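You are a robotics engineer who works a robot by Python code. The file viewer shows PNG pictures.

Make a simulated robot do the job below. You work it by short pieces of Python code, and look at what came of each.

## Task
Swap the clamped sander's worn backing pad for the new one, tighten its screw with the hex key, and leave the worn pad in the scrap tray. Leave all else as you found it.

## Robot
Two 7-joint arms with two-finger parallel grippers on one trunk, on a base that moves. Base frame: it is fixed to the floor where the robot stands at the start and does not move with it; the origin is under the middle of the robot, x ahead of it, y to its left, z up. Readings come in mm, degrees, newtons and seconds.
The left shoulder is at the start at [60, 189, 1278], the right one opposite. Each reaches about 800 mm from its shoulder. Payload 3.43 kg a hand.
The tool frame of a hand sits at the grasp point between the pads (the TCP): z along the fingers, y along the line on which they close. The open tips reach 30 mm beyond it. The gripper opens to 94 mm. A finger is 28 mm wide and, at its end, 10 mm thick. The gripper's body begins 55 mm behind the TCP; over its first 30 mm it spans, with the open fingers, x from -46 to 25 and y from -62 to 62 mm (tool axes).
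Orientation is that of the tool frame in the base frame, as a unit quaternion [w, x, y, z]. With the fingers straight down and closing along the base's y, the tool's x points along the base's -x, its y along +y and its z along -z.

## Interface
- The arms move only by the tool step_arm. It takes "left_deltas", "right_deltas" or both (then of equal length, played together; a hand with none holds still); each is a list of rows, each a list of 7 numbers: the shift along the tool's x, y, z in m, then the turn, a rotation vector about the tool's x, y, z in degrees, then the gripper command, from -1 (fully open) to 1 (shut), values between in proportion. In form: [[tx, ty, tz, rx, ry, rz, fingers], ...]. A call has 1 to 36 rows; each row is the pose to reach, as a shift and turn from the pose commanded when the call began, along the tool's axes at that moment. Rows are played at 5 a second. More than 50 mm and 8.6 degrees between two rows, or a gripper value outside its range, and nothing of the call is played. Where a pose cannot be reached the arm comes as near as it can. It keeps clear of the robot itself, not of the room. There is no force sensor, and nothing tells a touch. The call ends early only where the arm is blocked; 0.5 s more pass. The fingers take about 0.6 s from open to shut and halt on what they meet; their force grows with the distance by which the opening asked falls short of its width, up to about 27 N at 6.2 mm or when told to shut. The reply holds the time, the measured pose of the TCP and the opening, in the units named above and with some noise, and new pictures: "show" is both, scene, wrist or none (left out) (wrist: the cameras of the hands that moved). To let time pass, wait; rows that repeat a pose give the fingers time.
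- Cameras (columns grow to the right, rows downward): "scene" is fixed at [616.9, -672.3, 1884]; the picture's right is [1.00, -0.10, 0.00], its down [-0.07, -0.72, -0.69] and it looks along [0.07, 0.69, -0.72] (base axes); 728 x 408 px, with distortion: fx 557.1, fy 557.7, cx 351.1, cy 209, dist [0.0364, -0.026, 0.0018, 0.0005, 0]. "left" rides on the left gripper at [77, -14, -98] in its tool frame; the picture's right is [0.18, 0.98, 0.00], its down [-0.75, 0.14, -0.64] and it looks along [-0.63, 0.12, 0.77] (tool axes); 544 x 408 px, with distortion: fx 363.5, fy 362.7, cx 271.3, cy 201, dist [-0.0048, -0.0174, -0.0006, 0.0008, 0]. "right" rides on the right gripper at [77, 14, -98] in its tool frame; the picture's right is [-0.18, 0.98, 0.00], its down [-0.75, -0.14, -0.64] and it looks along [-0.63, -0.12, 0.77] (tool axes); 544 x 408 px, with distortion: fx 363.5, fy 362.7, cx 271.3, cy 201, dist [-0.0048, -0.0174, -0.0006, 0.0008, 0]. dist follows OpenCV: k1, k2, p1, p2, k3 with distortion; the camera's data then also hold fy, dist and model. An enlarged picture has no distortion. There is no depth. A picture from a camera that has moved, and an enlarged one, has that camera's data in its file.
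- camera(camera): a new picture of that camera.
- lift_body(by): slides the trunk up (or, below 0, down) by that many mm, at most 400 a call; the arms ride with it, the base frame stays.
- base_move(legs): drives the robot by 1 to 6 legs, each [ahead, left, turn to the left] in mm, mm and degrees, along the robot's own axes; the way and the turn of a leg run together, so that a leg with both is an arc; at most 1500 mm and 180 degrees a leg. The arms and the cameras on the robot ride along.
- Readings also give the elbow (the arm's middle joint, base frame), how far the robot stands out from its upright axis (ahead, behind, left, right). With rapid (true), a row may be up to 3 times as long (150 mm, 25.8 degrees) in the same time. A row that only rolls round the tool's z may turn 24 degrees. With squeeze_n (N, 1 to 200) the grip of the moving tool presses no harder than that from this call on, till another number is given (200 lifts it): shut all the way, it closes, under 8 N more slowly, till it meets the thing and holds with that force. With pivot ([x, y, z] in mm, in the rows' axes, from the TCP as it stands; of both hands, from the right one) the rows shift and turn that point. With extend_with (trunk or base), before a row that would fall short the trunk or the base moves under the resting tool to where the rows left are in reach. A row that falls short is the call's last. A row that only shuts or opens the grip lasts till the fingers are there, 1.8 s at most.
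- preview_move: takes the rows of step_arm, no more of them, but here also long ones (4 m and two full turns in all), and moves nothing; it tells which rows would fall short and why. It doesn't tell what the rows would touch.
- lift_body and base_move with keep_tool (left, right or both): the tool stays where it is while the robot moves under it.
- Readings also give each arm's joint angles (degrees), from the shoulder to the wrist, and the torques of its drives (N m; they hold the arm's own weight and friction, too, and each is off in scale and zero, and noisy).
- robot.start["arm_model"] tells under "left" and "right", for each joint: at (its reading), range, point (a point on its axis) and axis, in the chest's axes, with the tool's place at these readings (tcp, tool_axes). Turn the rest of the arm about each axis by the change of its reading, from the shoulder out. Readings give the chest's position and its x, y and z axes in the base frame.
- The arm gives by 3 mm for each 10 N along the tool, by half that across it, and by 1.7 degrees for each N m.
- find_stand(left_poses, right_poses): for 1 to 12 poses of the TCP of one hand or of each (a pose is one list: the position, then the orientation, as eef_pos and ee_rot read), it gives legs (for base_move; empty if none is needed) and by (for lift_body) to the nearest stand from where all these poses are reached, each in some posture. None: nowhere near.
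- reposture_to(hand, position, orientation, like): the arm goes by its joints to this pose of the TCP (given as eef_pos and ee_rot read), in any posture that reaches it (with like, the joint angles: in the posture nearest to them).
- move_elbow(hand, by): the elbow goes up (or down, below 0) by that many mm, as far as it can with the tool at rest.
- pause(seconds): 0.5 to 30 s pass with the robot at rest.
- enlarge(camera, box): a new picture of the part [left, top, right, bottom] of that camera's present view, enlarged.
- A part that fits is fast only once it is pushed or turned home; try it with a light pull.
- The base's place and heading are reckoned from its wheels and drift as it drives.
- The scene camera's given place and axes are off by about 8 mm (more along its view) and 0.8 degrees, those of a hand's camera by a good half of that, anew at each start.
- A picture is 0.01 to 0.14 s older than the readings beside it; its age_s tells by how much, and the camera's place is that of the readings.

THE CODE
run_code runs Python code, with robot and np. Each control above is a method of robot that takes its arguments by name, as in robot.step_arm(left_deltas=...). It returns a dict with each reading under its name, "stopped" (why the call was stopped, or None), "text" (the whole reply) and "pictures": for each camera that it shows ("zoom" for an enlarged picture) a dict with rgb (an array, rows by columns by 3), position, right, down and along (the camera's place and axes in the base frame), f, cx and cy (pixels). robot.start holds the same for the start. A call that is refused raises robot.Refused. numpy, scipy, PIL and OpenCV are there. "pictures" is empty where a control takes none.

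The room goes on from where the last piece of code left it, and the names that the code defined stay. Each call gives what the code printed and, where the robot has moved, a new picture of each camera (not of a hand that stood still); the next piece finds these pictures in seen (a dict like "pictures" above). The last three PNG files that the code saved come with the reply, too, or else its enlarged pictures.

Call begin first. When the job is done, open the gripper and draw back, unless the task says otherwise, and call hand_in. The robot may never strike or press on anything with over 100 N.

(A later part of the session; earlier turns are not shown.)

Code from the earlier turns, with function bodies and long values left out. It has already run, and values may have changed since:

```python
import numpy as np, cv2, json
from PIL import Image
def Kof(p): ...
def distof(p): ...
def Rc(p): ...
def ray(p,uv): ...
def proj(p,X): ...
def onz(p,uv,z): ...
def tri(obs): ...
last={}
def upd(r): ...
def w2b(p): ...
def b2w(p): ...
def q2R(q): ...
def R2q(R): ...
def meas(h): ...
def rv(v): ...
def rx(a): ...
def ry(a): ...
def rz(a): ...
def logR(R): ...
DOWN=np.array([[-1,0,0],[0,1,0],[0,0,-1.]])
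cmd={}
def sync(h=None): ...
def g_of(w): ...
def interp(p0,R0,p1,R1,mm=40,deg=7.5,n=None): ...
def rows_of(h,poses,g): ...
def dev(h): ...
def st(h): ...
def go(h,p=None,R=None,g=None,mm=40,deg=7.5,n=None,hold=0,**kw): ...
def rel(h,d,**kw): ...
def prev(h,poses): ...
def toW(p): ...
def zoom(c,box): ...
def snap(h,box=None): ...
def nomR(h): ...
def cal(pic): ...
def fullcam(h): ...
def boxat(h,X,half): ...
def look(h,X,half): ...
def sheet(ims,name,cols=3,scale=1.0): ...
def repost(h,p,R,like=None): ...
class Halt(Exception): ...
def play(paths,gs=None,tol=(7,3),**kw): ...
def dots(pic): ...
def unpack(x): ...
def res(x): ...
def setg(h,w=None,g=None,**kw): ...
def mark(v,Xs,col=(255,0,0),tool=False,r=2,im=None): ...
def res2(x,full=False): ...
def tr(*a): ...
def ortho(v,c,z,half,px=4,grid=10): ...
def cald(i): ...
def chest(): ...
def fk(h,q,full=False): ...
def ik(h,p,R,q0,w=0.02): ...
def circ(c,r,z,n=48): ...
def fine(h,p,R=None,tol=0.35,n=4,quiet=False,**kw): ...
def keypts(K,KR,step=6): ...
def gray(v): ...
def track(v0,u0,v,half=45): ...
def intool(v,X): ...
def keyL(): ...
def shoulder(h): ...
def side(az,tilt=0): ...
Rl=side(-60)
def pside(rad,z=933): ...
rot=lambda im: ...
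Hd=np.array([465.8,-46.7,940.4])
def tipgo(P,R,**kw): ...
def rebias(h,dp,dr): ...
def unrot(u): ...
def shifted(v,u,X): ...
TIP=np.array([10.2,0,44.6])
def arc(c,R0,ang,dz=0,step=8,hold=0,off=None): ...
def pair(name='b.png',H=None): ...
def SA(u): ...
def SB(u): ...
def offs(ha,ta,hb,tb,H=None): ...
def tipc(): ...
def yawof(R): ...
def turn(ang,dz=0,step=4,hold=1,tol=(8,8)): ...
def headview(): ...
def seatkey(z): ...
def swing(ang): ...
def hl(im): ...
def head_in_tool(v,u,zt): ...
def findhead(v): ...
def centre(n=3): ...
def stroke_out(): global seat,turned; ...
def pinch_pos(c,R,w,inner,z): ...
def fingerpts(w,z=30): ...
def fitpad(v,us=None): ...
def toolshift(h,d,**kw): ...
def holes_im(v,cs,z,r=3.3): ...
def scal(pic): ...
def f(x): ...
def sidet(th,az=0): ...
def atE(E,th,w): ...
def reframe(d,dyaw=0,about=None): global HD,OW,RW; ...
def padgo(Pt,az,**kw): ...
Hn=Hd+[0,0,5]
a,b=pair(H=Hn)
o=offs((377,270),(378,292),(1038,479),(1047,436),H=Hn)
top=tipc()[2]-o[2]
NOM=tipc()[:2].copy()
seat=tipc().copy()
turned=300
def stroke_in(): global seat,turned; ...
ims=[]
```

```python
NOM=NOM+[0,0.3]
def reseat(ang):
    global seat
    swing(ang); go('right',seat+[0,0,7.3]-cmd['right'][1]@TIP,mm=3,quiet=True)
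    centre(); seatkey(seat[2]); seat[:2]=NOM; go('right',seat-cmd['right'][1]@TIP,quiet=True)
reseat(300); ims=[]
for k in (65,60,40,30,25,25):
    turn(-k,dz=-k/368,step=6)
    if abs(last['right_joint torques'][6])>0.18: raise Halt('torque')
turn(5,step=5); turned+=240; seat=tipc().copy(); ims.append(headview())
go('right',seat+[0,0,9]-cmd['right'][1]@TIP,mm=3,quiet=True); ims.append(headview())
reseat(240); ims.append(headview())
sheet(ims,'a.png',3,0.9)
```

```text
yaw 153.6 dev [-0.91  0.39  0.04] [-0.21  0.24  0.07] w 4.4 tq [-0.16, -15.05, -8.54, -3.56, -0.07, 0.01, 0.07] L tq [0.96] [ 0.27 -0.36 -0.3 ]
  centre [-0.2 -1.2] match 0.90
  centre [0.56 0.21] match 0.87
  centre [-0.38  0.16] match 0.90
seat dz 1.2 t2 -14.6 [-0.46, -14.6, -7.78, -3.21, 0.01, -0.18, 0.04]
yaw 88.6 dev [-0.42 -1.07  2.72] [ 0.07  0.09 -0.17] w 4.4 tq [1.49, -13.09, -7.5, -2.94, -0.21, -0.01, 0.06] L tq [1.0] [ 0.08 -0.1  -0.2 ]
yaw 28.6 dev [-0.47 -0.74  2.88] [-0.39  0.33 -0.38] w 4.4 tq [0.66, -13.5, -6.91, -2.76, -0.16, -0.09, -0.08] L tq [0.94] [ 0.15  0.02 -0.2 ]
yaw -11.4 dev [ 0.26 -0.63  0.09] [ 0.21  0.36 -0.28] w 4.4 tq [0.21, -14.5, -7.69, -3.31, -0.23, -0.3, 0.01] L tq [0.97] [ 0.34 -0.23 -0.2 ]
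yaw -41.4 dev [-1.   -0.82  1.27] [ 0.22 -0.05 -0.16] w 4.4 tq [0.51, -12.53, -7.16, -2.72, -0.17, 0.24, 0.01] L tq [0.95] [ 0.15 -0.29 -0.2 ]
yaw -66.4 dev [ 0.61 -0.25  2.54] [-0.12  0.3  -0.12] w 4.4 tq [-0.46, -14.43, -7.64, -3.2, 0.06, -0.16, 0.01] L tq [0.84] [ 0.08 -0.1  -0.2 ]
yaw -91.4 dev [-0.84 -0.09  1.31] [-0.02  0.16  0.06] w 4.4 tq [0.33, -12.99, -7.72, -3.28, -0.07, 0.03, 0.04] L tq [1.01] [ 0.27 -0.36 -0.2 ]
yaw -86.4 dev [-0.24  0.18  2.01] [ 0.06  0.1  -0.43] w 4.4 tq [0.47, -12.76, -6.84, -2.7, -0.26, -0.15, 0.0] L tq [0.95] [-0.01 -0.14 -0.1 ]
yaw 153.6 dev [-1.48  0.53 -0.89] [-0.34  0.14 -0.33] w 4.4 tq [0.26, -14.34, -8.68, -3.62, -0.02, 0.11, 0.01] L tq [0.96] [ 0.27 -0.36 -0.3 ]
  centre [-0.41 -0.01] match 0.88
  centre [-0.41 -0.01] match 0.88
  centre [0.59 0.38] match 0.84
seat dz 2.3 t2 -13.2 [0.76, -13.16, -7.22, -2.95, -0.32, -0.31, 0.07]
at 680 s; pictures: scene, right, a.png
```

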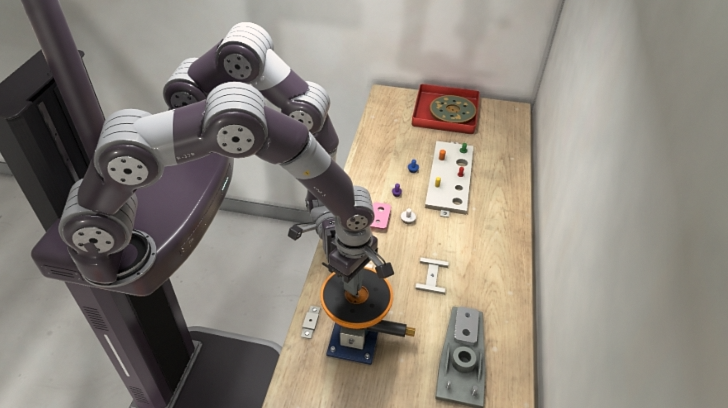

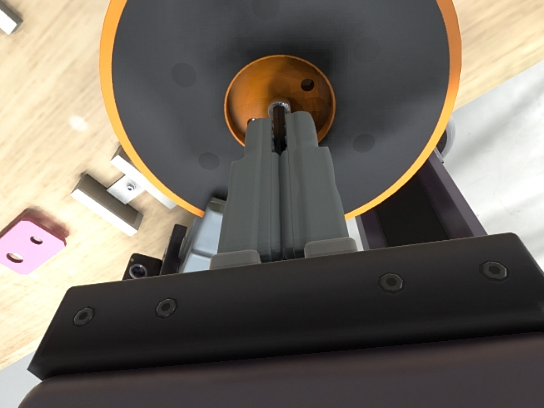

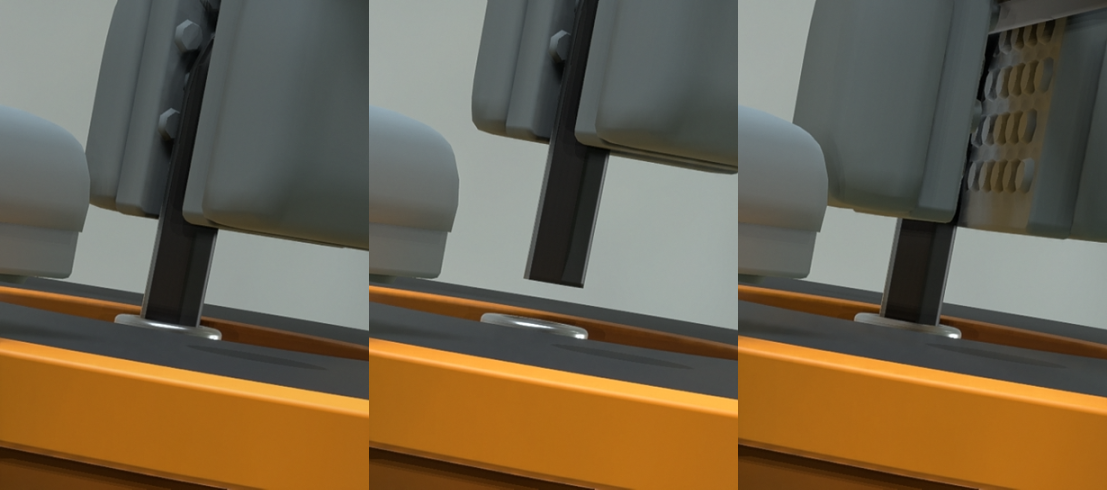

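```python
ims=[]
for i in range(20):
    turn(-6,dz=-6/360,step=3)
    if i%4==3: ims.append(headview())
    if abs(last['right_joint torques'][6])>0.18 or last['right_grip_width']>5.2: break
ims.append(headview())
sheet(ims,'a.png',3,0.8)
```

```text
yaw 147.6 dev [-0.17  0.11  2.42] [-0.47 -0.06  0.17] w 4.4 tq [0.22, -12.96, -7.6, -3.44, -0.01, -0.38, 0.0] L tq [1.03] [-0.07 -0.26 -0.1 ]
yaw 141.6 dev [-0.6  -0.69  1.24] [0.19 0.43 0.13] w 4.4 tq [1.7, -12.47, -7.59, -3.43, -0.47, -0.36, 0.02] L tq [1.07] [ 0.05 -0.33 -0.1 ]
yaw 135.6 dev [-0.52  0.57  0.96] [-0.06  0.25  0.27] w 4.4 tq [0.38, -13.1, -7.02, -3.26, -0.23, -0.47, 0.05] L tq [1.02] [ 0.05 -0.33 -0.1 ]
yaw 129.6 dev [-1.88 -0.98  1.67] [-0.14 -0.08  0.04] w 4.4 tq [-0.38, -13.7, -7.73, -2.99, -0.06, 0.1, 0.01] L tq [0.9] [ 0.24 -0.26 -0.2 ]
yaw 123.6 dev [-1.41 -0.22  0.69] [-0.22  0.07 -0.04] w 4.4 tq [1.22, -14.15, -7.27, -2.64, -0.29, 0.03, 0.08] L tq [1.06] [ 0.21 -0.17 -0.2 ]
yaw 117.6 dev [-0.15 -0.34  0.41] [-0.3   0.49  0.02] w 4.4 tq [0.88, -12.91, -7.8, -3.74, -0.34, -0.46, 0.01] L tq [0.88] [ 0.02  0.09 -0.1 ]
yaw 111.6 dev [-1.5   0.03  1.42] [0.1  0.21 0.02] w 4.4 tq [1.0, -13.53, -7.28, -3.15, -0.36, -0.43, 0.04] L tq [1.03] [ 0.05 -0.01 -0.1 ]
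yaw 105.6 dev [-0.02 -0.52  0.74] [0.21 0.15 0.02] w 4.4 tq [1.04, -13.3, -7.3, -3.35, -0.31, -0.38, 0.02] L tq [1.0] [-0.04 -0.04  0.  ]
yaw 99.6 dev [-0.43 -0.11  1.06] [-0.3   0.18  0.18] w 4.4 tq [1.48, -14.98, -8.49, -3.93, -0.29, -0.64, -0.02] L tq [1.03] [-0.04 -0.04  0.  ]
yaw 93.6 dev [-0.07  0.24  0.77] [0.03 0.25 0.15] w 4.4 tq [1.25, -14.19, -8.32, -3.72, -0.32, -0.19, 0.05] L tq [0.89] [ 0.08 -0.1  -0.2 ]
yaw 87.6 dev [-0.06 -0.14  2.29] [-0.32 -0.05 -0.09] w 4.4 tq [0.64, -13.42, -7.48, -3.28, -0.18, -0.27, 0.01] L tq [1.08] [-0.17  0.02  0.  ]
yaw 81.6 dev [ 0.21 -0.54  1.81] [0.07 0.09 0.03] w 4.4 tq [1.35, -14.13, -7.87, -3.45, -0.29, -0.2, -0.01] L tq [1.1] [ 0.18 -0.07 -0.3 ]
yaw 75.6 dev [-0.52 -0.64  2.52] [ 0.08 -0.08 -0.08] w 4.4 tq [1.0, -13.3, -6.86, -2.69, -0.28, -0.03, 0.04] L tq [0.89] [ 0.08 -0.1  -0.2 ]
yaw 69.6 dev [-1.35 -0.26  0.94] [-0.16  0.33  0.03] w 4.4 tq [0.8, -14.36, -8.28, -3.62, -0.21, -0.4, 0.05] L tq [0.9] [ 0.27 -0.04 -0.2 ]
yaw 63.6 dev [-1.06 -0.15  1.66] [-0.16  0.01  0.02] w 4.4 tq [1.13, -13.28, -7.09, -2.95, -0.32, -0.2, -0.04] L tq [0.9] [-0.11  0.15 -0.1 ]
yaw 57.6 dev [ 0.35 -0.62  1.57] [0.15 0.55 0.11] w 4.4 tq [1.84, -14.27, -8.16, -3.64, -0.5, -0.3, 0.08] L tq [0.94] [ 0.02  0.09 -0.1 ]
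yaw 51.6 dev [-0.52 -0.32  2.59] [0.15 0.39 0.23] w 4.4 tq [1.7, -14.59, -8.02, -3.6, -0.59, -0.44, 0.08] L tq [1.07] [ 0.11  0.12 -0.1 ]
yaw 45.6 dev [-0.97 -0.97  1.91] [0.13 0.22 0.28] w 4.4 tq [2.02, -13.29, -7.62, -3.52, -0.5, -0.42, 0.09] L tq [0.9] [-0.3   0.08  0.  ]
yaw 39.6 dev [-0.81  0.64  2.02] [0.  0.  0.3] w 4.4 tq [1.83, -13.12, -7.68, -3.6, -0.41, -0.57, 0.11] L tq [0.93] [-0.2   0.12  0.  ]
yaw 33.6 dev [-0.05  0.81  1.74] [-0.2   0.16  0.39] w 4.4 tq [2.42, -13.21, -8.0, -3.86, -0.43, -0.39, 0.13] L tq [0.94] [-0.14  0.24  0.  ]
at 695 s; pictures: scene, right, a.png
```

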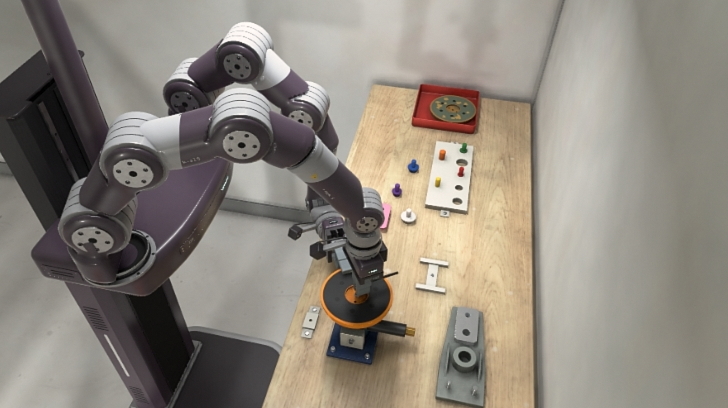

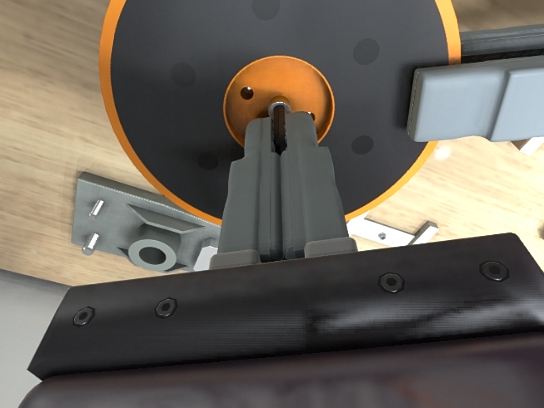

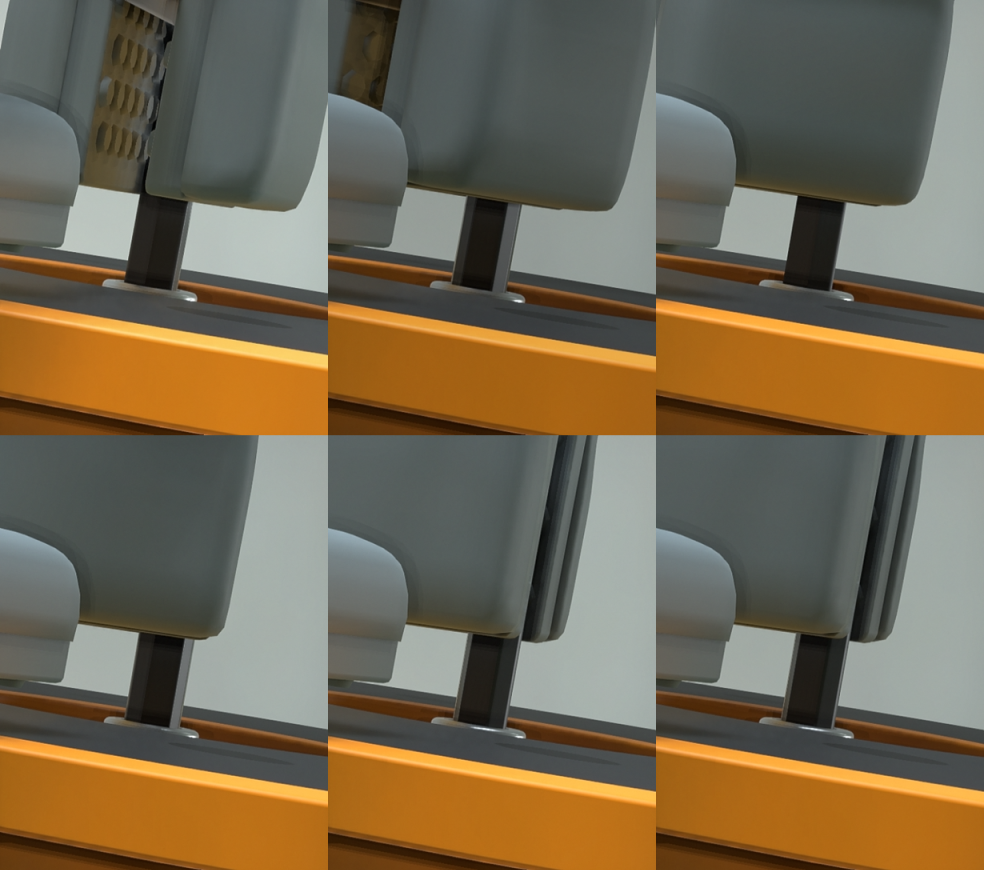

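```python
rel('right',[0,0.6,0],quiet=True)
ims=[]
for i in range(20):
    turn(-5,dz=-2/360,step=2.5)
    if i%4==3: ims.append(headview())
    if abs(last['right_joint torques'][6])>0.5 or last['right_grip_width']>5.2: break
ims.append(headview()); ims.append(look('right',Hd,40)['rgb'])
sheet(ims,'a.png',4,0.7)
```

```text
yaw 28.6 dev [-0.91 -0.65  1.25] [-0.14  0.31  0.31] w 4.4 tq [0.9, -14.73, -8.25, -3.84, -0.22, -0.46, 0.17] L tq [1.04] [ 0.24 -0.26 -0.2 ]
yaw 23.6 dev [-0.38 -1.33  1.25] [-0.08  0.21  0.37] w 4.4 tq [1.21, -13.81, -7.91, -3.69, -0.08, -0.57, 0.21] L tq [0.94] [-0.07 -0.26 -0.1 ]
yaw 18.6 dev [-0.41 -1.98  1.36] [0.11 0.04 0.21] w 4.4 tq [1.44, -14.76, -8.29, -4.08, -0.09, -0.62, 0.16] L tq [0.99] [-0.01 -0.14  0.  ]
yaw 13.6 dev [-0.66 -0.18  3.26] [-0.21  0.3   0.51] w 4.4 tq [1.25, -13.15, -8.01, -3.96, -0.07, -0.39, 0.18] L tq [1.01] [-0.2 -0.2  0. ]
yaw 8.6 dev [-0.22 -0.79  2.47] [-0.14  0.08  0.46] w 4.4 tq [1.57, -13.79, -7.98, -3.71, -0.04, -0.65, 0.22] L tq [1.04] [-0.11 -0.17 -0.1 ]
yaw 3.6 dev [-0.44 -1.74  0.77] [-0.04  0.22  0.28] w 4.5 tq [2.18, -13.06, -8.05, -3.82, -0.19, -0.53, 0.18] L tq [0.94] [-0.07 -0.26 -0.1 ]
yaw -1.4 dev [-0.23 -0.57  1.58] [-0.07  0.45  0.4 ] w 4.5 tq [1.87, -12.91, -7.96, -3.85, -0.2, -0.46, 0.17] L tq [0.99] [-0.07 -0.26 -0.1 ]
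yaw -6.4 dev [-0.73 -1.45  1.79] [-0.02  0.23  0.5 ] w 4.5 tq [1.39, -13.48, -8.04, -4.12, -0.13, -0.66, 0.33] L tq [1.0] [-0.11 -0.17  0.  ]
yaw -11.4 dev [-0.05 -1.55  1.89] [-0.12  0.11  0.55] w 4.5 tq [1.24, -13.76, -7.93, -3.99, -0.2, -0.8, 0.28] L tq [1.0] [-0.27 -0.01  0.  ]
yaw -16.4 dev [-0.88 -1.04  0.9 ] [-0.35  0.11  0.8 ] w 4.5 tq [1.63, -13.64, -7.93, -4.03, -0.13, -0.75, 0.32] L tq [1.06] [-0.2 -0.2  0. ]
yaw -21.4 dev [ 0.14 -1.11  1.5 ] [-0.23  0.01  0.69] w 4.5 tq [2.05, -13.88, -7.9, -3.87, -0.02, -0.88, 0.27] L tq [1.05] [-0.2 -0.2  0. ]
yaw -26.4 dev [-0.07 -0.49  1.81] [-0.44  0.26  0.58] w 4.5 tq [1.91, -14.1, -7.77, -3.83, -0.04, -0.8, 0.29] L tq [0.91] [-0.3  -0.23  0.1 ]
yaw -31.4 dev [-0.52 -0.22  1.51] [-0.2   0.25  0.56] w 4.5 tq [1.61, -14.31, -8.99, -4.51, -0.08, -0.63, 0.25] L tq [0.8] [ 0.02  0.09 -0.1 ]
yaw -36.4 dev [ 0.17 -0.37  0.62] [-0.21  0.15  0.59] w 4.5 tq [2.34, -15.11, -8.46, -4.09, -0.07, -0.76, 0.32] L tq [1.05] [ 0.02 -0.23 -0.1 ]
yaw -41.4 dev [-0.5  -1.04  2.02] [-0.54  0.23  0.61] w 4.5 tq [2.32, -15.08, -8.55, -4.06, -0.05, -0.79, 0.44] L tq [0.89] [-0.01 -0.14 -0.1 ]
yaw -46.4 dev [ 0.21 -0.68  3.33] [-0.31  0.19  0.83] w 4.3 tq [2.33, -15.17, -8.53, -4.13, -0.01, -0.77, 0.37] L tq [0.98] [-0.04 -0.04 -0.1 ]
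yaw -51.4 dev [ 0.88 -0.1   2.34] [-0.41  0.24  0.88] w 4.3 tq [1.38, -15.28, -8.47, -4.23, -0.04, -0.79, 0.42] L tq [0.91] [-0.05  0.28 -0.1 ]
yaw -56.4 dev [-0.1  -1.42  1.64] [-0.36  0.36  1.11] w 4.3 tq [2.48, -15.16, -8.44, -3.97, 0.01, -0.67, 0.43] L tq [0.97] [-0.01 -0.14 -0.1 ]
yaw -61.4 dev [-0.   -0.23  2.45] [-0.45  0.42  1.13] w 4.3 tq [2.11, -15.18, -8.35, -4.12, 0.02, -0.73, 0.51] L tq [0.94] [-0.04 -0.04 -0.1 ]
at 710 s; pictures: scene, right, a.png
```

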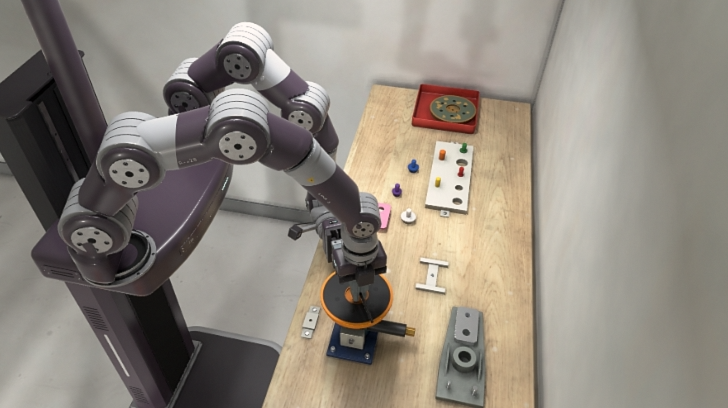

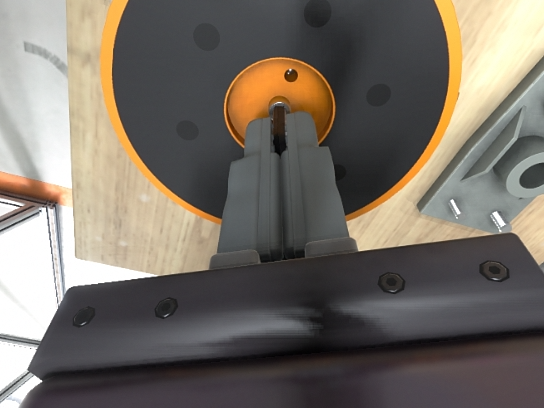

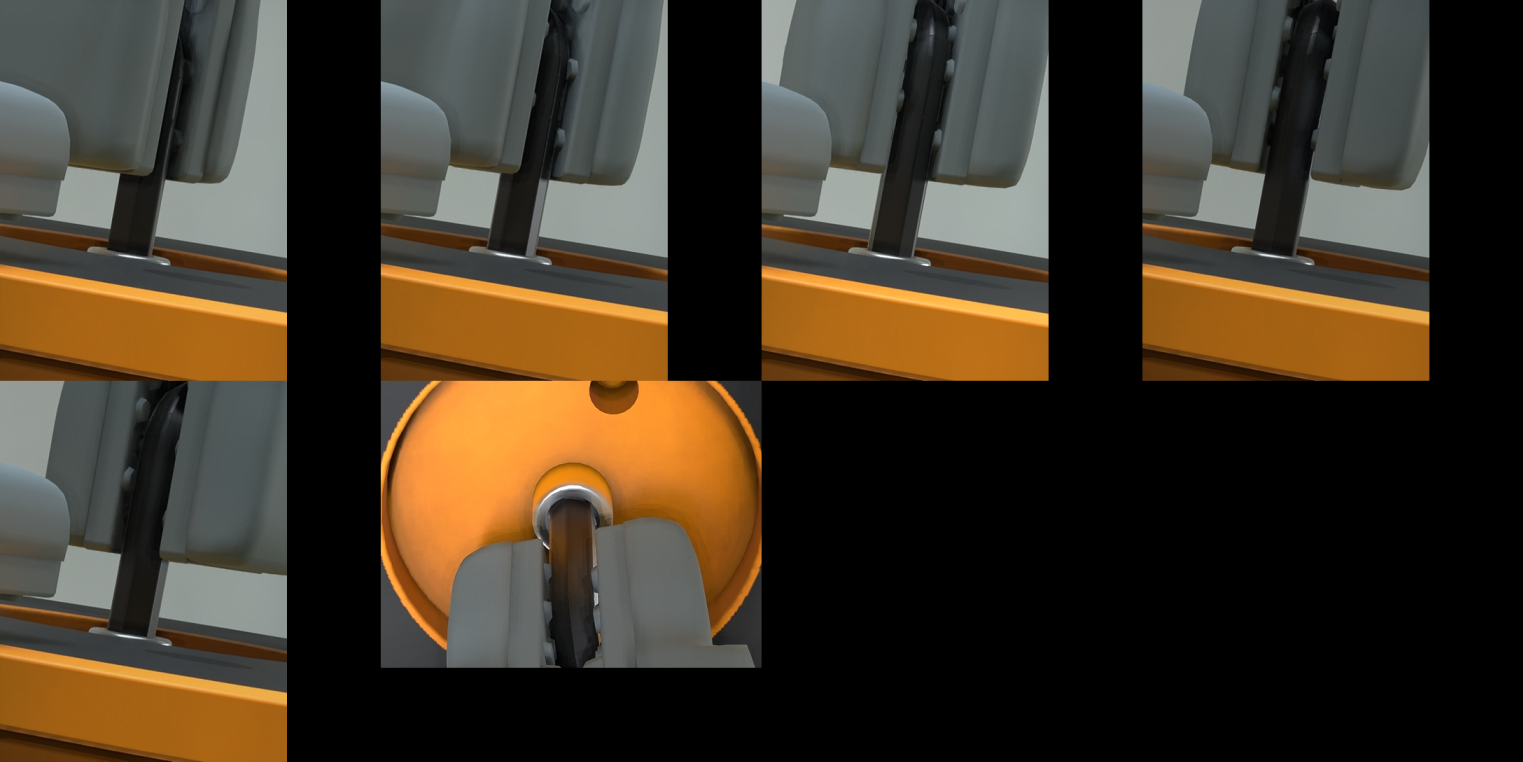

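```python
rel('right',[0,0.5,0],quiet=True)
ims=[]
for i in range(16):
    turn(-5,dz=-2/360,step=2.5)
    if i%4==3: ims.append(headview())
    if abs(last['right_joint torques'][6])>0.95 or last['right_grip_width']>5.6: break
ims.append(headview()); ims.append(look('right',Hd,40)['rgb'])
sheet(ims,'a.png',3,0.8)
```

```text
yaw -66.4 dev [-0.84 -1.11  2.65] [-0.48  0.34  0.94] w 4.3 tq [2.04, -15.29, -8.82, -4.35, 0.09, -0.89, 0.57] L tq [0.89] [-0.04 -0.04 -0.1 ]
yaw -71.4 dev [-0.14 -0.09  1.66] [-0.26  0.26  1.07] w 4.3 tq [1.9, -14.33, -8.86, -4.65, 0.07, -0.67, 0.62] L tq [0.89] [-0.01 -0.14 -0.1 ]
yaw -76.4 dev [-0.01 -1.14  2.36] [-0.35  0.32  1.29] w 4.9 tq [1.94, -14.76, -8.29, -4.03, -0.19, -0.73, 0.64] L tq [1.08] [-0.04 -0.04 -0.1 ]
yaw -81.4 dev [ 1.27 -0.62  2.07] [-0.37  0.49  1.02] w 4.9 tq [1.87, -14.2, -8.68, -4.32, -0.07, -0.71, 0.59] L tq [0.92] [ 0.02  0.09 -0.1 ]
yaw -86.4 dev [-0.24 -1.55  2.17] [-0.22  0.29  0.97] w 4.9 tq [2.01, -14.22, -7.84, -3.38, -0.05, -0.32, 0.51] L tq [0.96] [ 0.24  0.06 -0.2 ]
yaw -91.4 dev [-1.12 -1.29  1.48] [-0.23  0.46  1.14] w 5.0 tq [2.04, -14.51, -7.96, -3.49, -0.08, -0.57, 0.66] L tq [0.86] [-0.04 -0.04 -0.1 ]
yaw -96.4 dev [-0.61 -1.8   1.99] [-0.23  0.63  1.02] w 4.8 tq [2.07, -14.02, -7.96, -3.53, 0.3, -0.58, 0.7] L tq [0.93] [ 0.02  0.09 -0.1 ]
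yaw -101.4 dev [-0.28 -0.64  1.79] [-0.12  0.56  1.28] w 5.3 tq [2.07, -13.75, -7.83, -3.26, 0.16, -0.2, 0.72] L tq [0.91] [ 0.3   0.18 -0.3 ]
yaw -106.4 dev [ 0.09 -2.18  1.6 ] [-0.01  0.32  1.15] w 5.5 tq [2.04, -14.12, -7.81, -3.23, 0.23, -0.24, 0.67] L tq [0.95] [ 0.21  0.15 -0.2 ]
yaw -111.4 dev [ 0.36 -2.35  1.6 ] [0.01 0.32 1.64] w 6.2 tq [1.91, -12.81, -7.26, -2.91, 0.25, -0.26, 0.73] L tq [1.05] [-0.04 -0.04 -0.2 ]
at 719 s; pictures: scene, right, a.png
```

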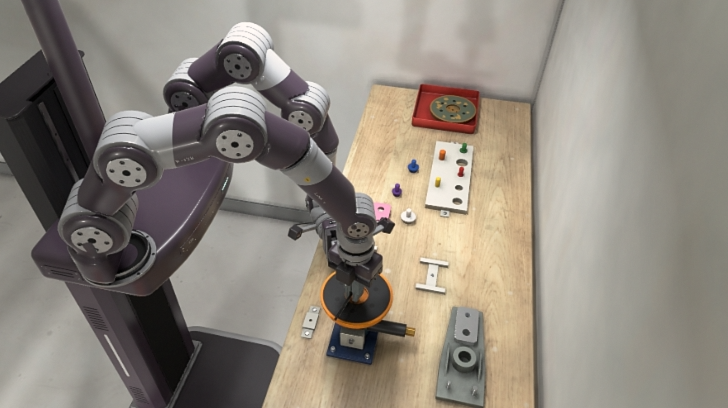

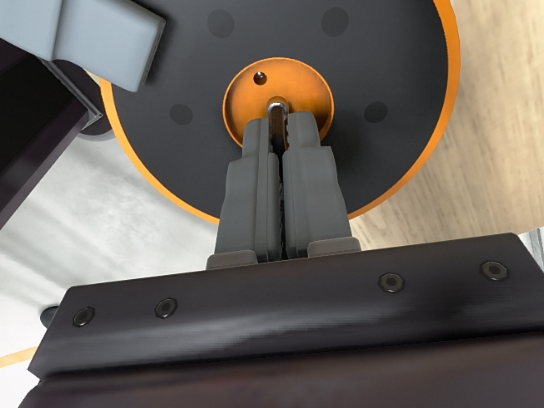

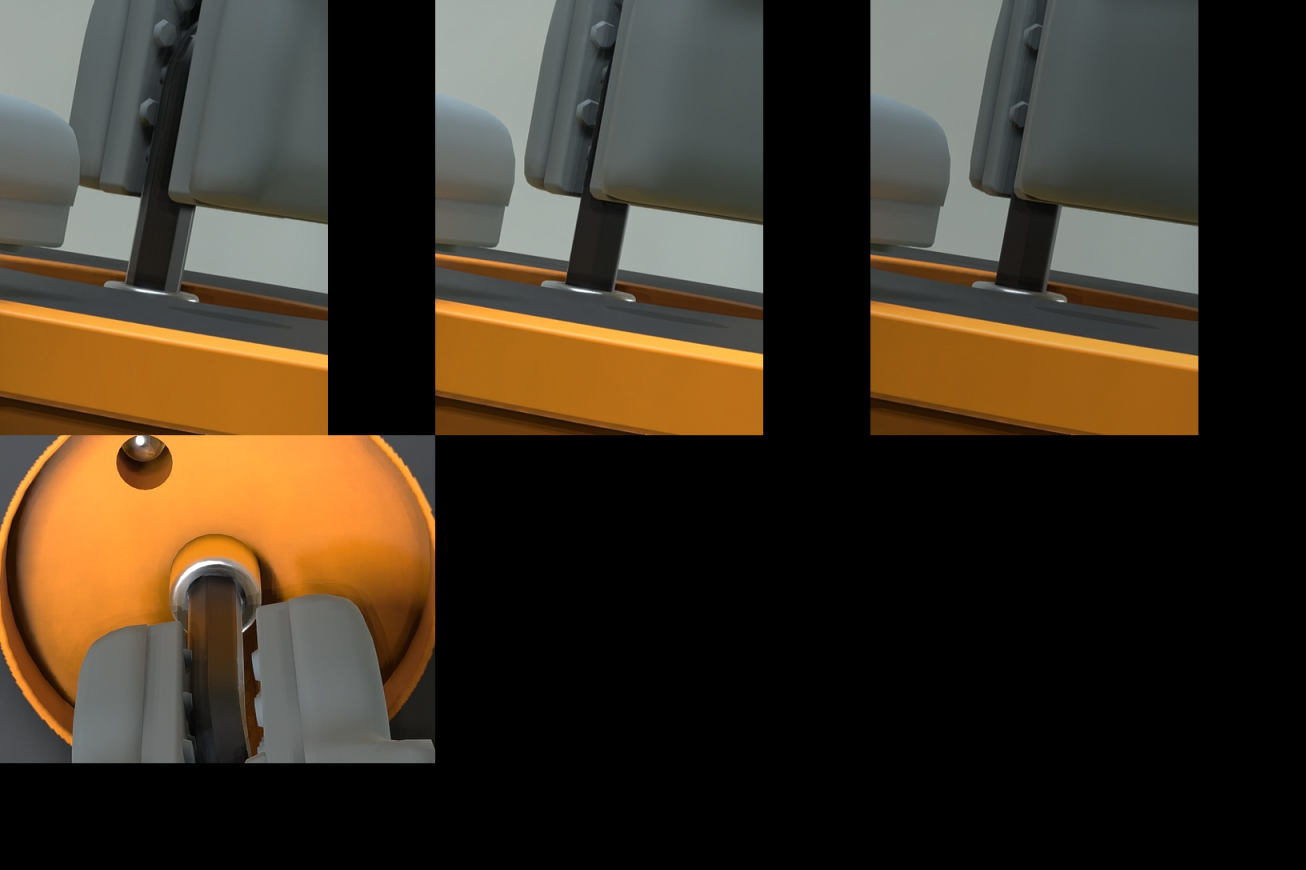

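```python
turn(5,step=2.5); turn(5,step=2.5)
seat=tipc().copy(); seat[:2]=NOM+[0,0.3]
go('right',seat-cmd['right'][1]@TIP,quiet=True)
go('right',seat+[0,0,9]-cmd['right'][1]@TIP,mm=2)
swing(240)
go('right',seat+[0,0,11]-cmd['right'][1]@TIP,mm=3,quiet=True)
Hn=Hd+[0,0,-0.5]
a,b=pair(H=Hn)
Image.fromarray(ortho(a,Hn,Hn[2],8,40,grid=2)).save('a.png')
```

```text
yaw -106.4 dev [-1.05 -1.62  1.3 ] [-0.09  0.4   0.28] w 4.9 tq [1.39, -12.47, -7.67, -3.77, -0.24, -0.45, 0.34] L tq [1.01] [-0.27 -0.01  0.  ]
yaw -101.4 dev [ 0.64 -1.17  1.9 ] [-0.17  0.15  0.2 ] w 4.2 tq [0.94, -14.32, -7.91, -3.72, -0.32, -0.57, 0.09] L tq [1.0] [-0.04 -0.04 -0.1 ]
right p [465.76 -59.09 988.2 ] dev [ 1.41 -3.28  0.6 ] [-0.41  0.06  0.1 ] w 4.2 q [-17.5, 32.5, 30.1, 82.7, -0.5, 34.7, 119.2]
yaw 138.6 dev [ 1.59 -1.71 -1.1 ] [ 0.07  0.34 -0.  ] w 4.2 tq [0.11, -15.3, -8.4, -3.4, -0.06, -0.05, 0.05] L tq [1.06] [ 0.4  -0.42 -0.3 ]
at 730 s; pictures: scene, right, b.png, a.png
```

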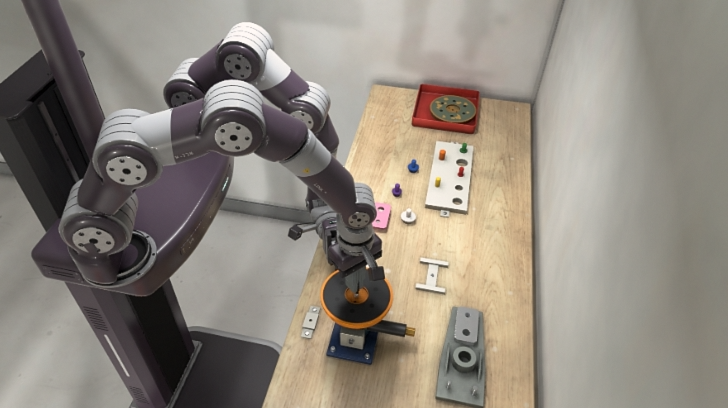

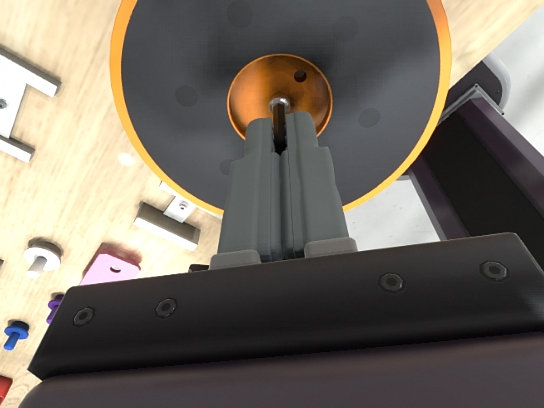

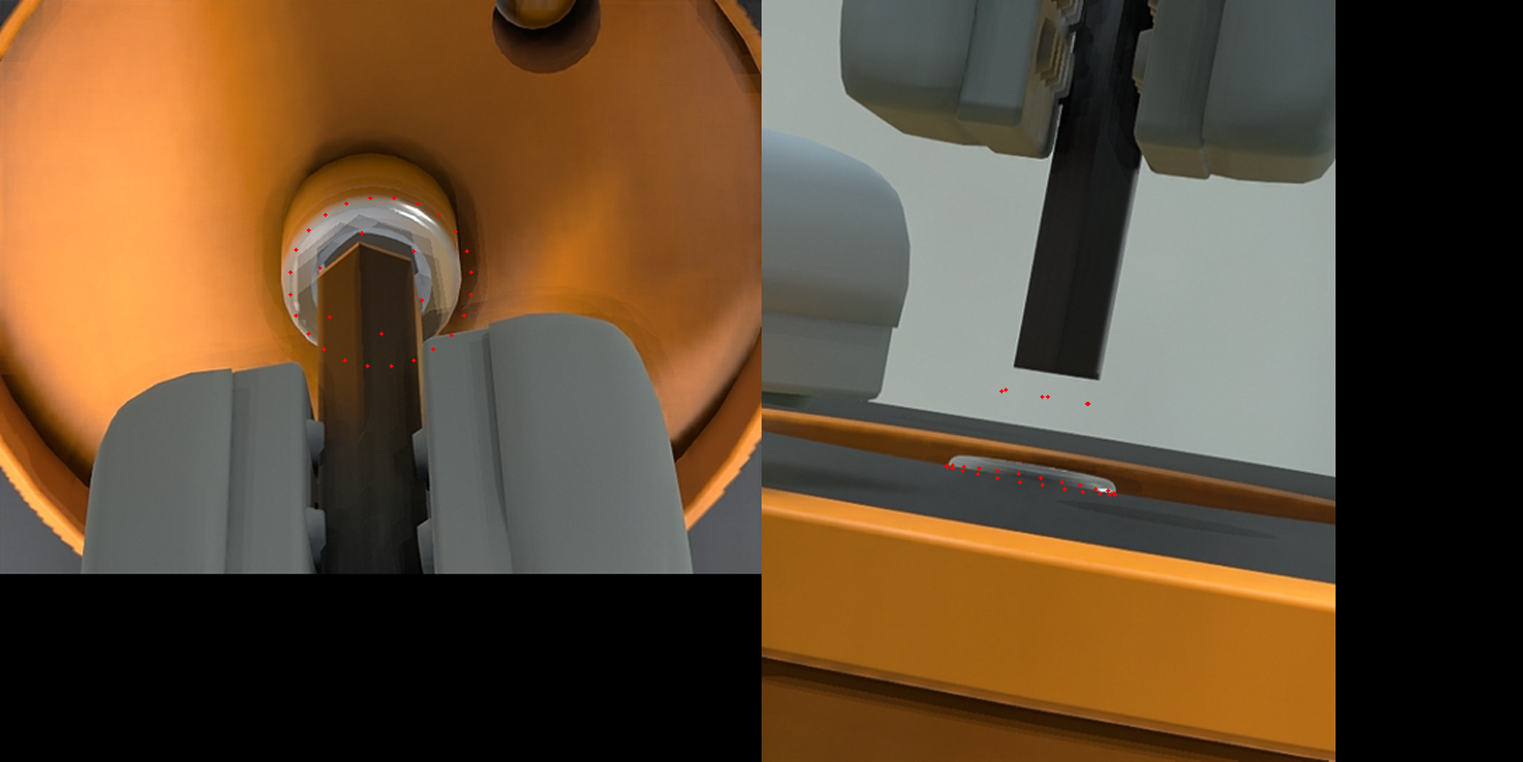

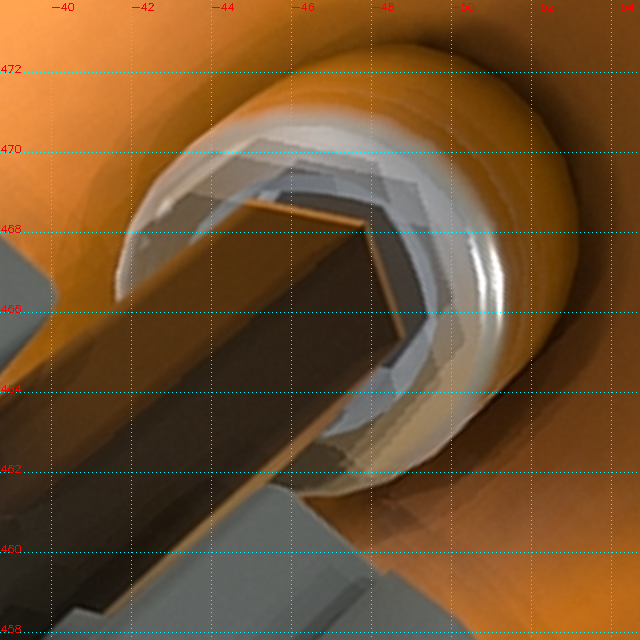

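```python
o=offs((371,277),(371,291),(1033,473),(1057,373),H=Hn)
turn(6,step=6)
rel('right',[-o[0],-o[1],-(o[2]-2.7)],mm=3)
a,b=pair(H=Hn)
```

```text
tip - head [ 1.47 -1.59  6.2 ] [0.05 0.05]
yaw 144.6 dev [ 1.38 -2.96 -0.1 ] [-0.06  0.36 -0.26] w 4.2 tq [-0.1, -14.58, -8.77, -3.75, -0.11, 0.1, -0.01] L tq [0.94] [ 0.27 -0.36 -0.3 ]
right p [457.86 -38.85 986.9 ] dev [ 1.28 -0.55  0.8 ] [-0.06  0.36 -0.26] w 4.2 q [-20.0, 32.8, 30.0, 82.8, 0.0, 34.7, -124.4]
at 732 s; pictures: scene, right, b.png
```

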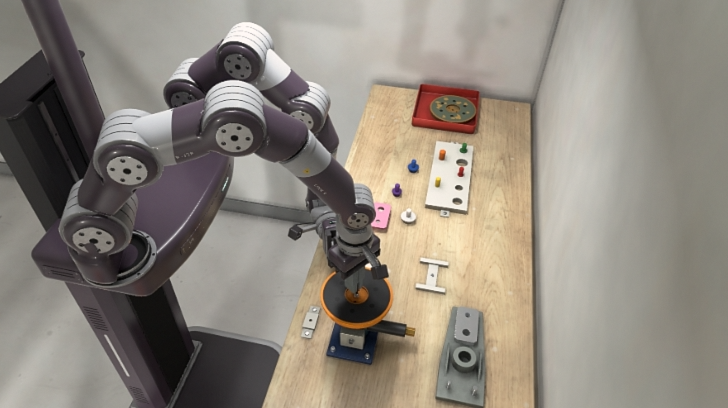

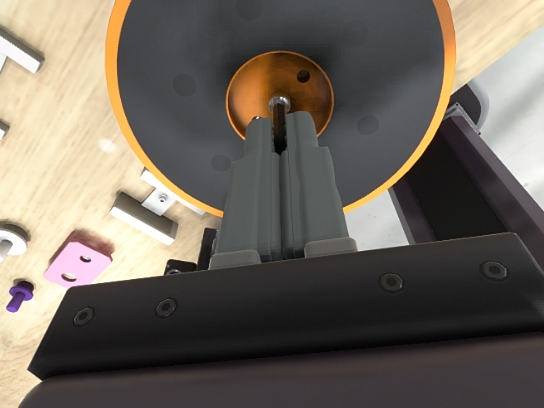

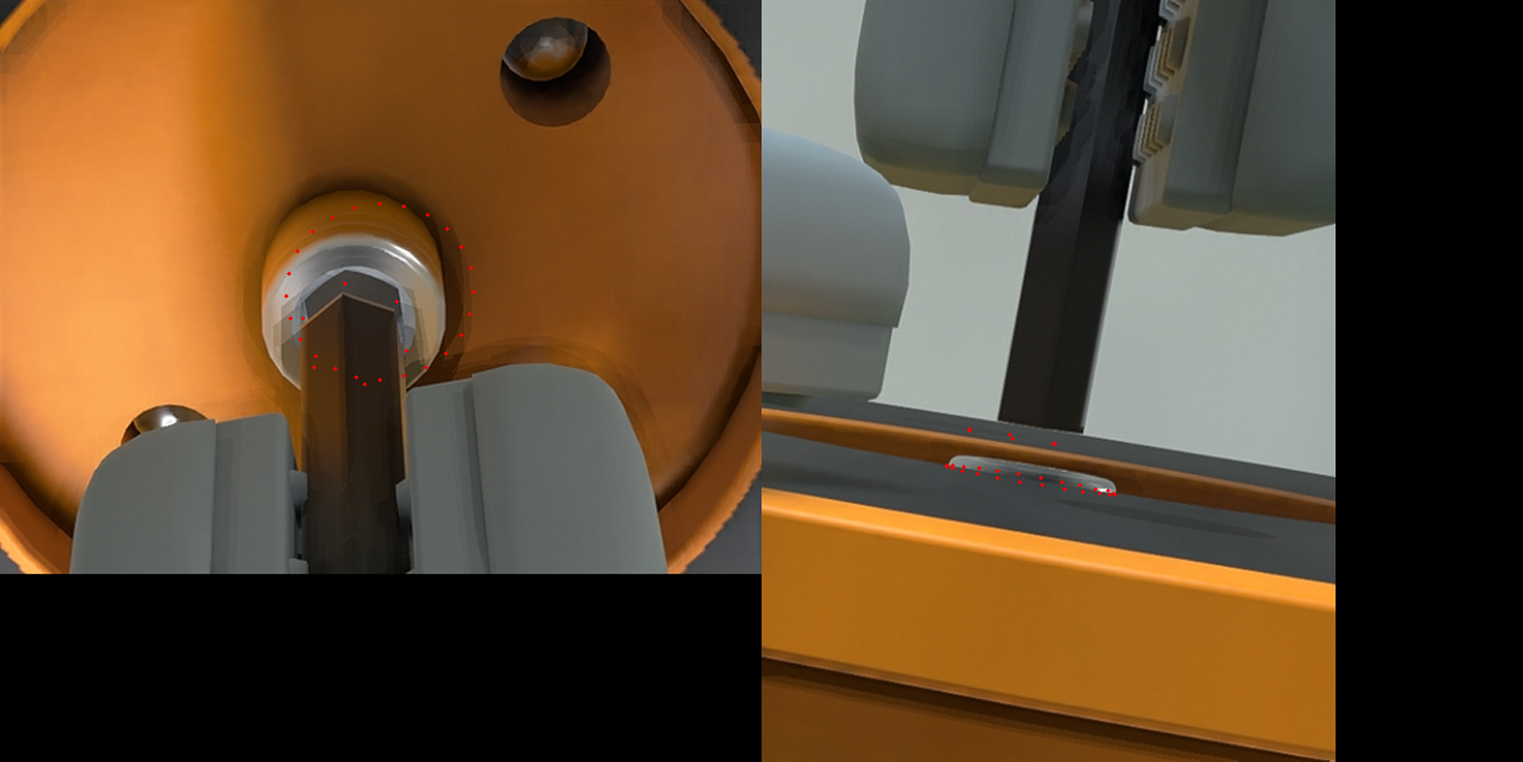

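```python
o=offs((353,318),(355,342),(1033,473),(1040,427),H=Hn)
top=tipc()[2]-o[2]; seat=np.r_[tipc()[:2]-o[:2]*0.7,top-4.3]; print(seat)
seatkey(seat[2]); i0=headview()
rel('right',[0,0,0.6],quiet=True)
setg('left',34); go('left',pside(150,936),Rl,mm=15)
def sideview(): return rot(look('left',Hd+[0,0,25],75)['rgb'])
i1=sideview()
setg('right',9.5)
i2=sideview(); i3=look('right',Hd,40)['rgb']; i4=zoom('scene',[310,250,410,330])['rgb']
sheet([i0,i1,i2,i3],'a.png',4,0.75); Image.fromarray(i4).save('b.png')
```

```text
tip - head [0.   0.03 2.83] [0.08 0.08]
[464.89 -44.24 934.37]
seat dz 0.7 t2 -13.7 [-0.39, -13.66, -7.77, -3.44, -0.04, -0.3, 0.05]
left p [424.16  25.75 933.  ] dev [ 0.46 -0.29 -0.3 ] [-0.18  0.01 -0.35] w 33.4 q [2.5, 51.4, 71.1, 59.9, -62.8, -91.2, 87.9]
left p [391.52  82.59 935.7 ] dev [ 0.82 -0.62 -0.3 ] [-0.15 -0.07 -0.27] w 33.4 q [16.7, 49.0, 73.9, 63.3, -77.1, -91.5, 84.0]
right p [459.35 -40.78 979.3 ] dev [ 2.78 -2.45 -0.27] [ 0.    0.   -0.16] w 8.9 q [-20.0, 33.3, 30.5, 82.7, -0.2, 33.3, -124.1]
at 738 s; pictures: scene, right, left, a.png, b.png
```

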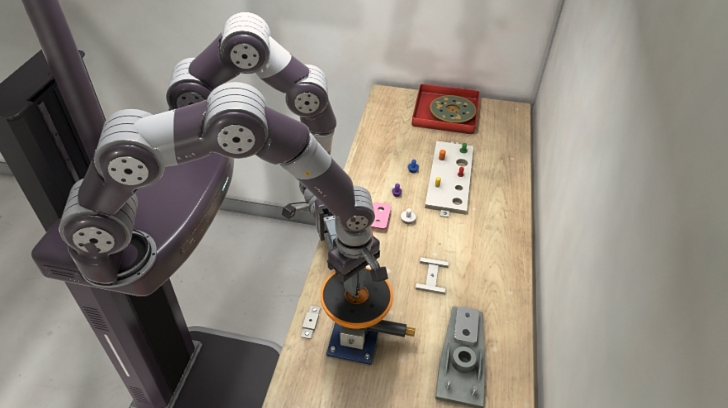

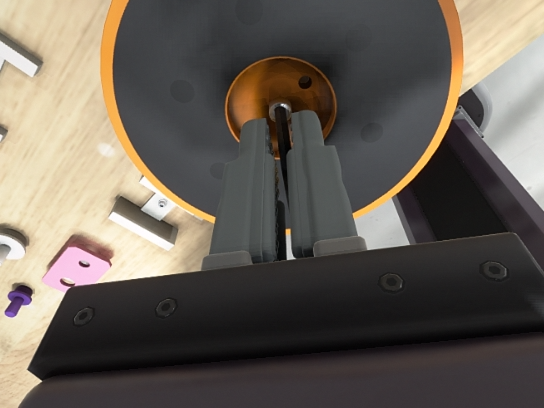

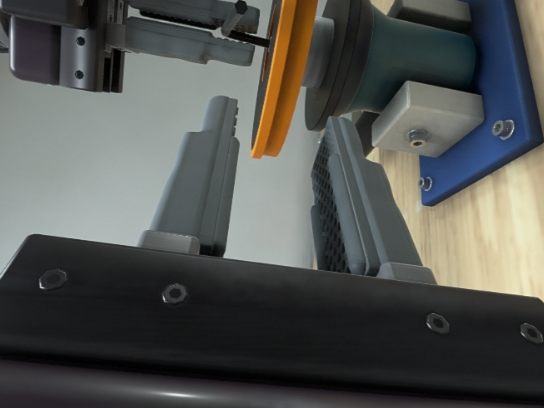

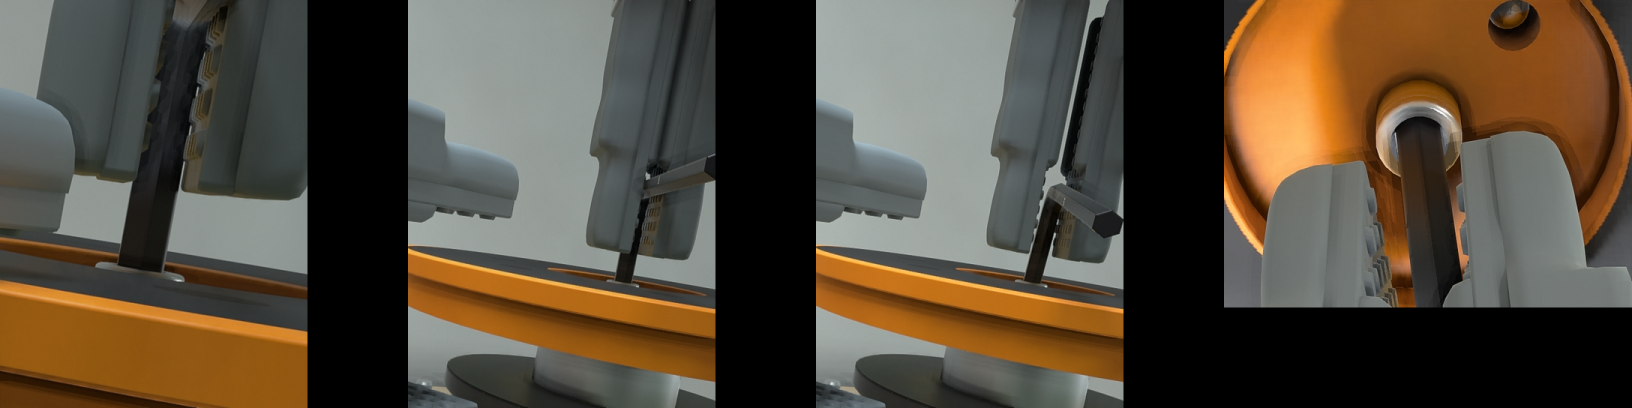

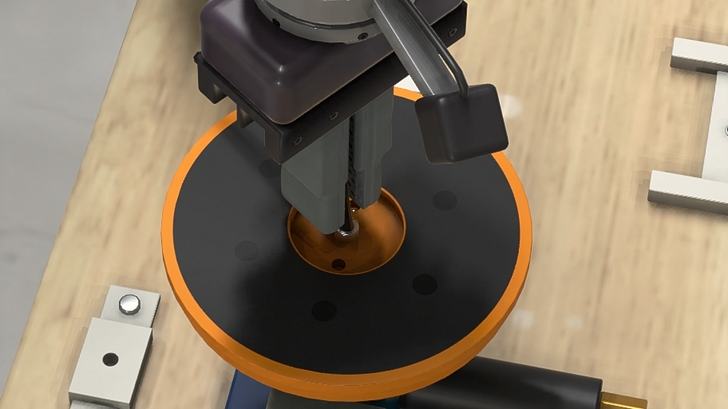

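```python
v=look('left',Hd+[0,0,25],75); TP=np.array([466.0,-46.7,936.6])
Image.fromarray(cv2.resize(rot(v['rgb']),None,fx=1.5,fy=1.5,interpolation=cv2.INTER_CUBIC)).save('a.png')
o_,d_=ray(cal(v),unrot((389,296)))
ts=np.linspace(50,300,2501); Ps=o_+ts[:,None]*d_; i=np.argmin(np.abs(np.linalg.norm(Ps-TP,axis=1)-99.2)[:1500]); Eend=Ps[i]
e=Eend-TP; print(Eend,'az',np.degrees(np.arctan2(e[1],e[0])),'droop',np.degrees(np.arctan2(34.5,93)-np.arctan2(e[2],np.hypot(*e[:2]))))
print(meas('right'))
```

```text
[388.65  11.46 958.41] az 143.06105231970372 droop 7.65500784509986
(array([459.35, -40.78, 979.3 ]), array([[ 0.81, -0.58, -0.  ],
       [-0.58, -0.81, -0.  ],
       [ 0.  ,  0.  , -1.  ]]))
at 739 s; pictures: scene, a.png
```

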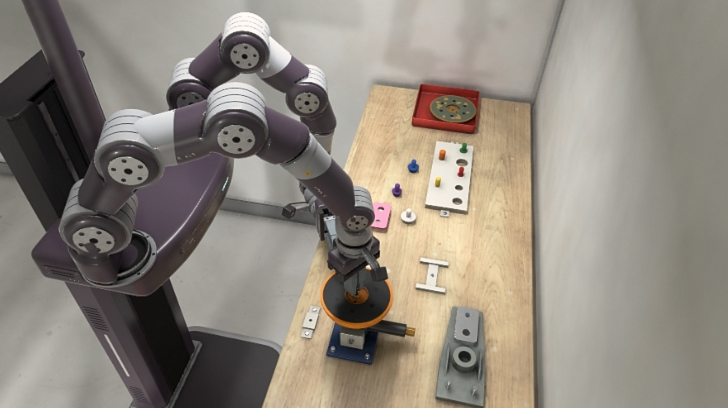

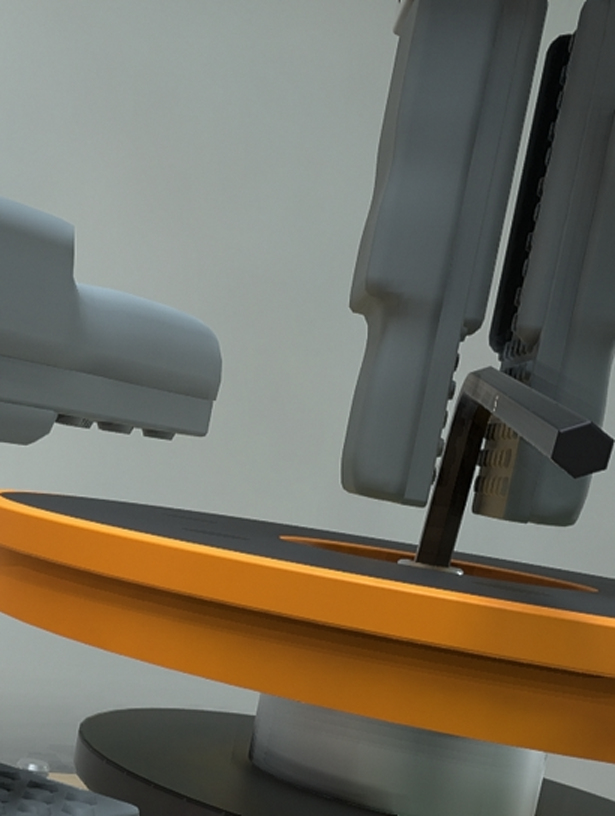

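```python
rebias('right',[1.7,-1.9,-0.1],[0,0.25,-0.15])
TP=np.array([466.4,-46.3,936.5]); TIP1=TIP.copy()
TIP=np.array([60,0,51.5]); YAW=143.8
Rup=rz(YAW)@DOWN; Rdr=Rup@ry(-7.7)
print('long arm dir',-Rdr[:,0])
if (-Rdr[:,0])[2]>0: Rdr=Rup@ry(7.7); print('long arm dir',-Rdr[:,0])
setg('right',17)
go('right',TP-Rdr@TIP,Rdr,mm=8,deg=2)
i1=sideview(); i2=snap('right')
sheet([i1,i2],'a.png',2)
```

```text
long arm dir [-0.8   0.59  0.13]
long arm dir [-0.8   0.59 -0.13]
right p [459.44 -40.43 979.4 ] dev [ 1.17 -0.2  -0.07] [-0.   -0.25 -0.01] w 16.4 q [-20.1, 33.4, 30.4, 82.7, -0.2, 33.5, -124.1]
right p [412.77  -6.71 980.3 ] dev [-0.08  0.4   0.8 ] [-0.03 -0.16 -0.02] w 16.4 q [-30.6, 25.6, 36.5, 90.1, -17.1, 25.6, -97.8]
at 743 s; pictures: scene, right, a.png
```

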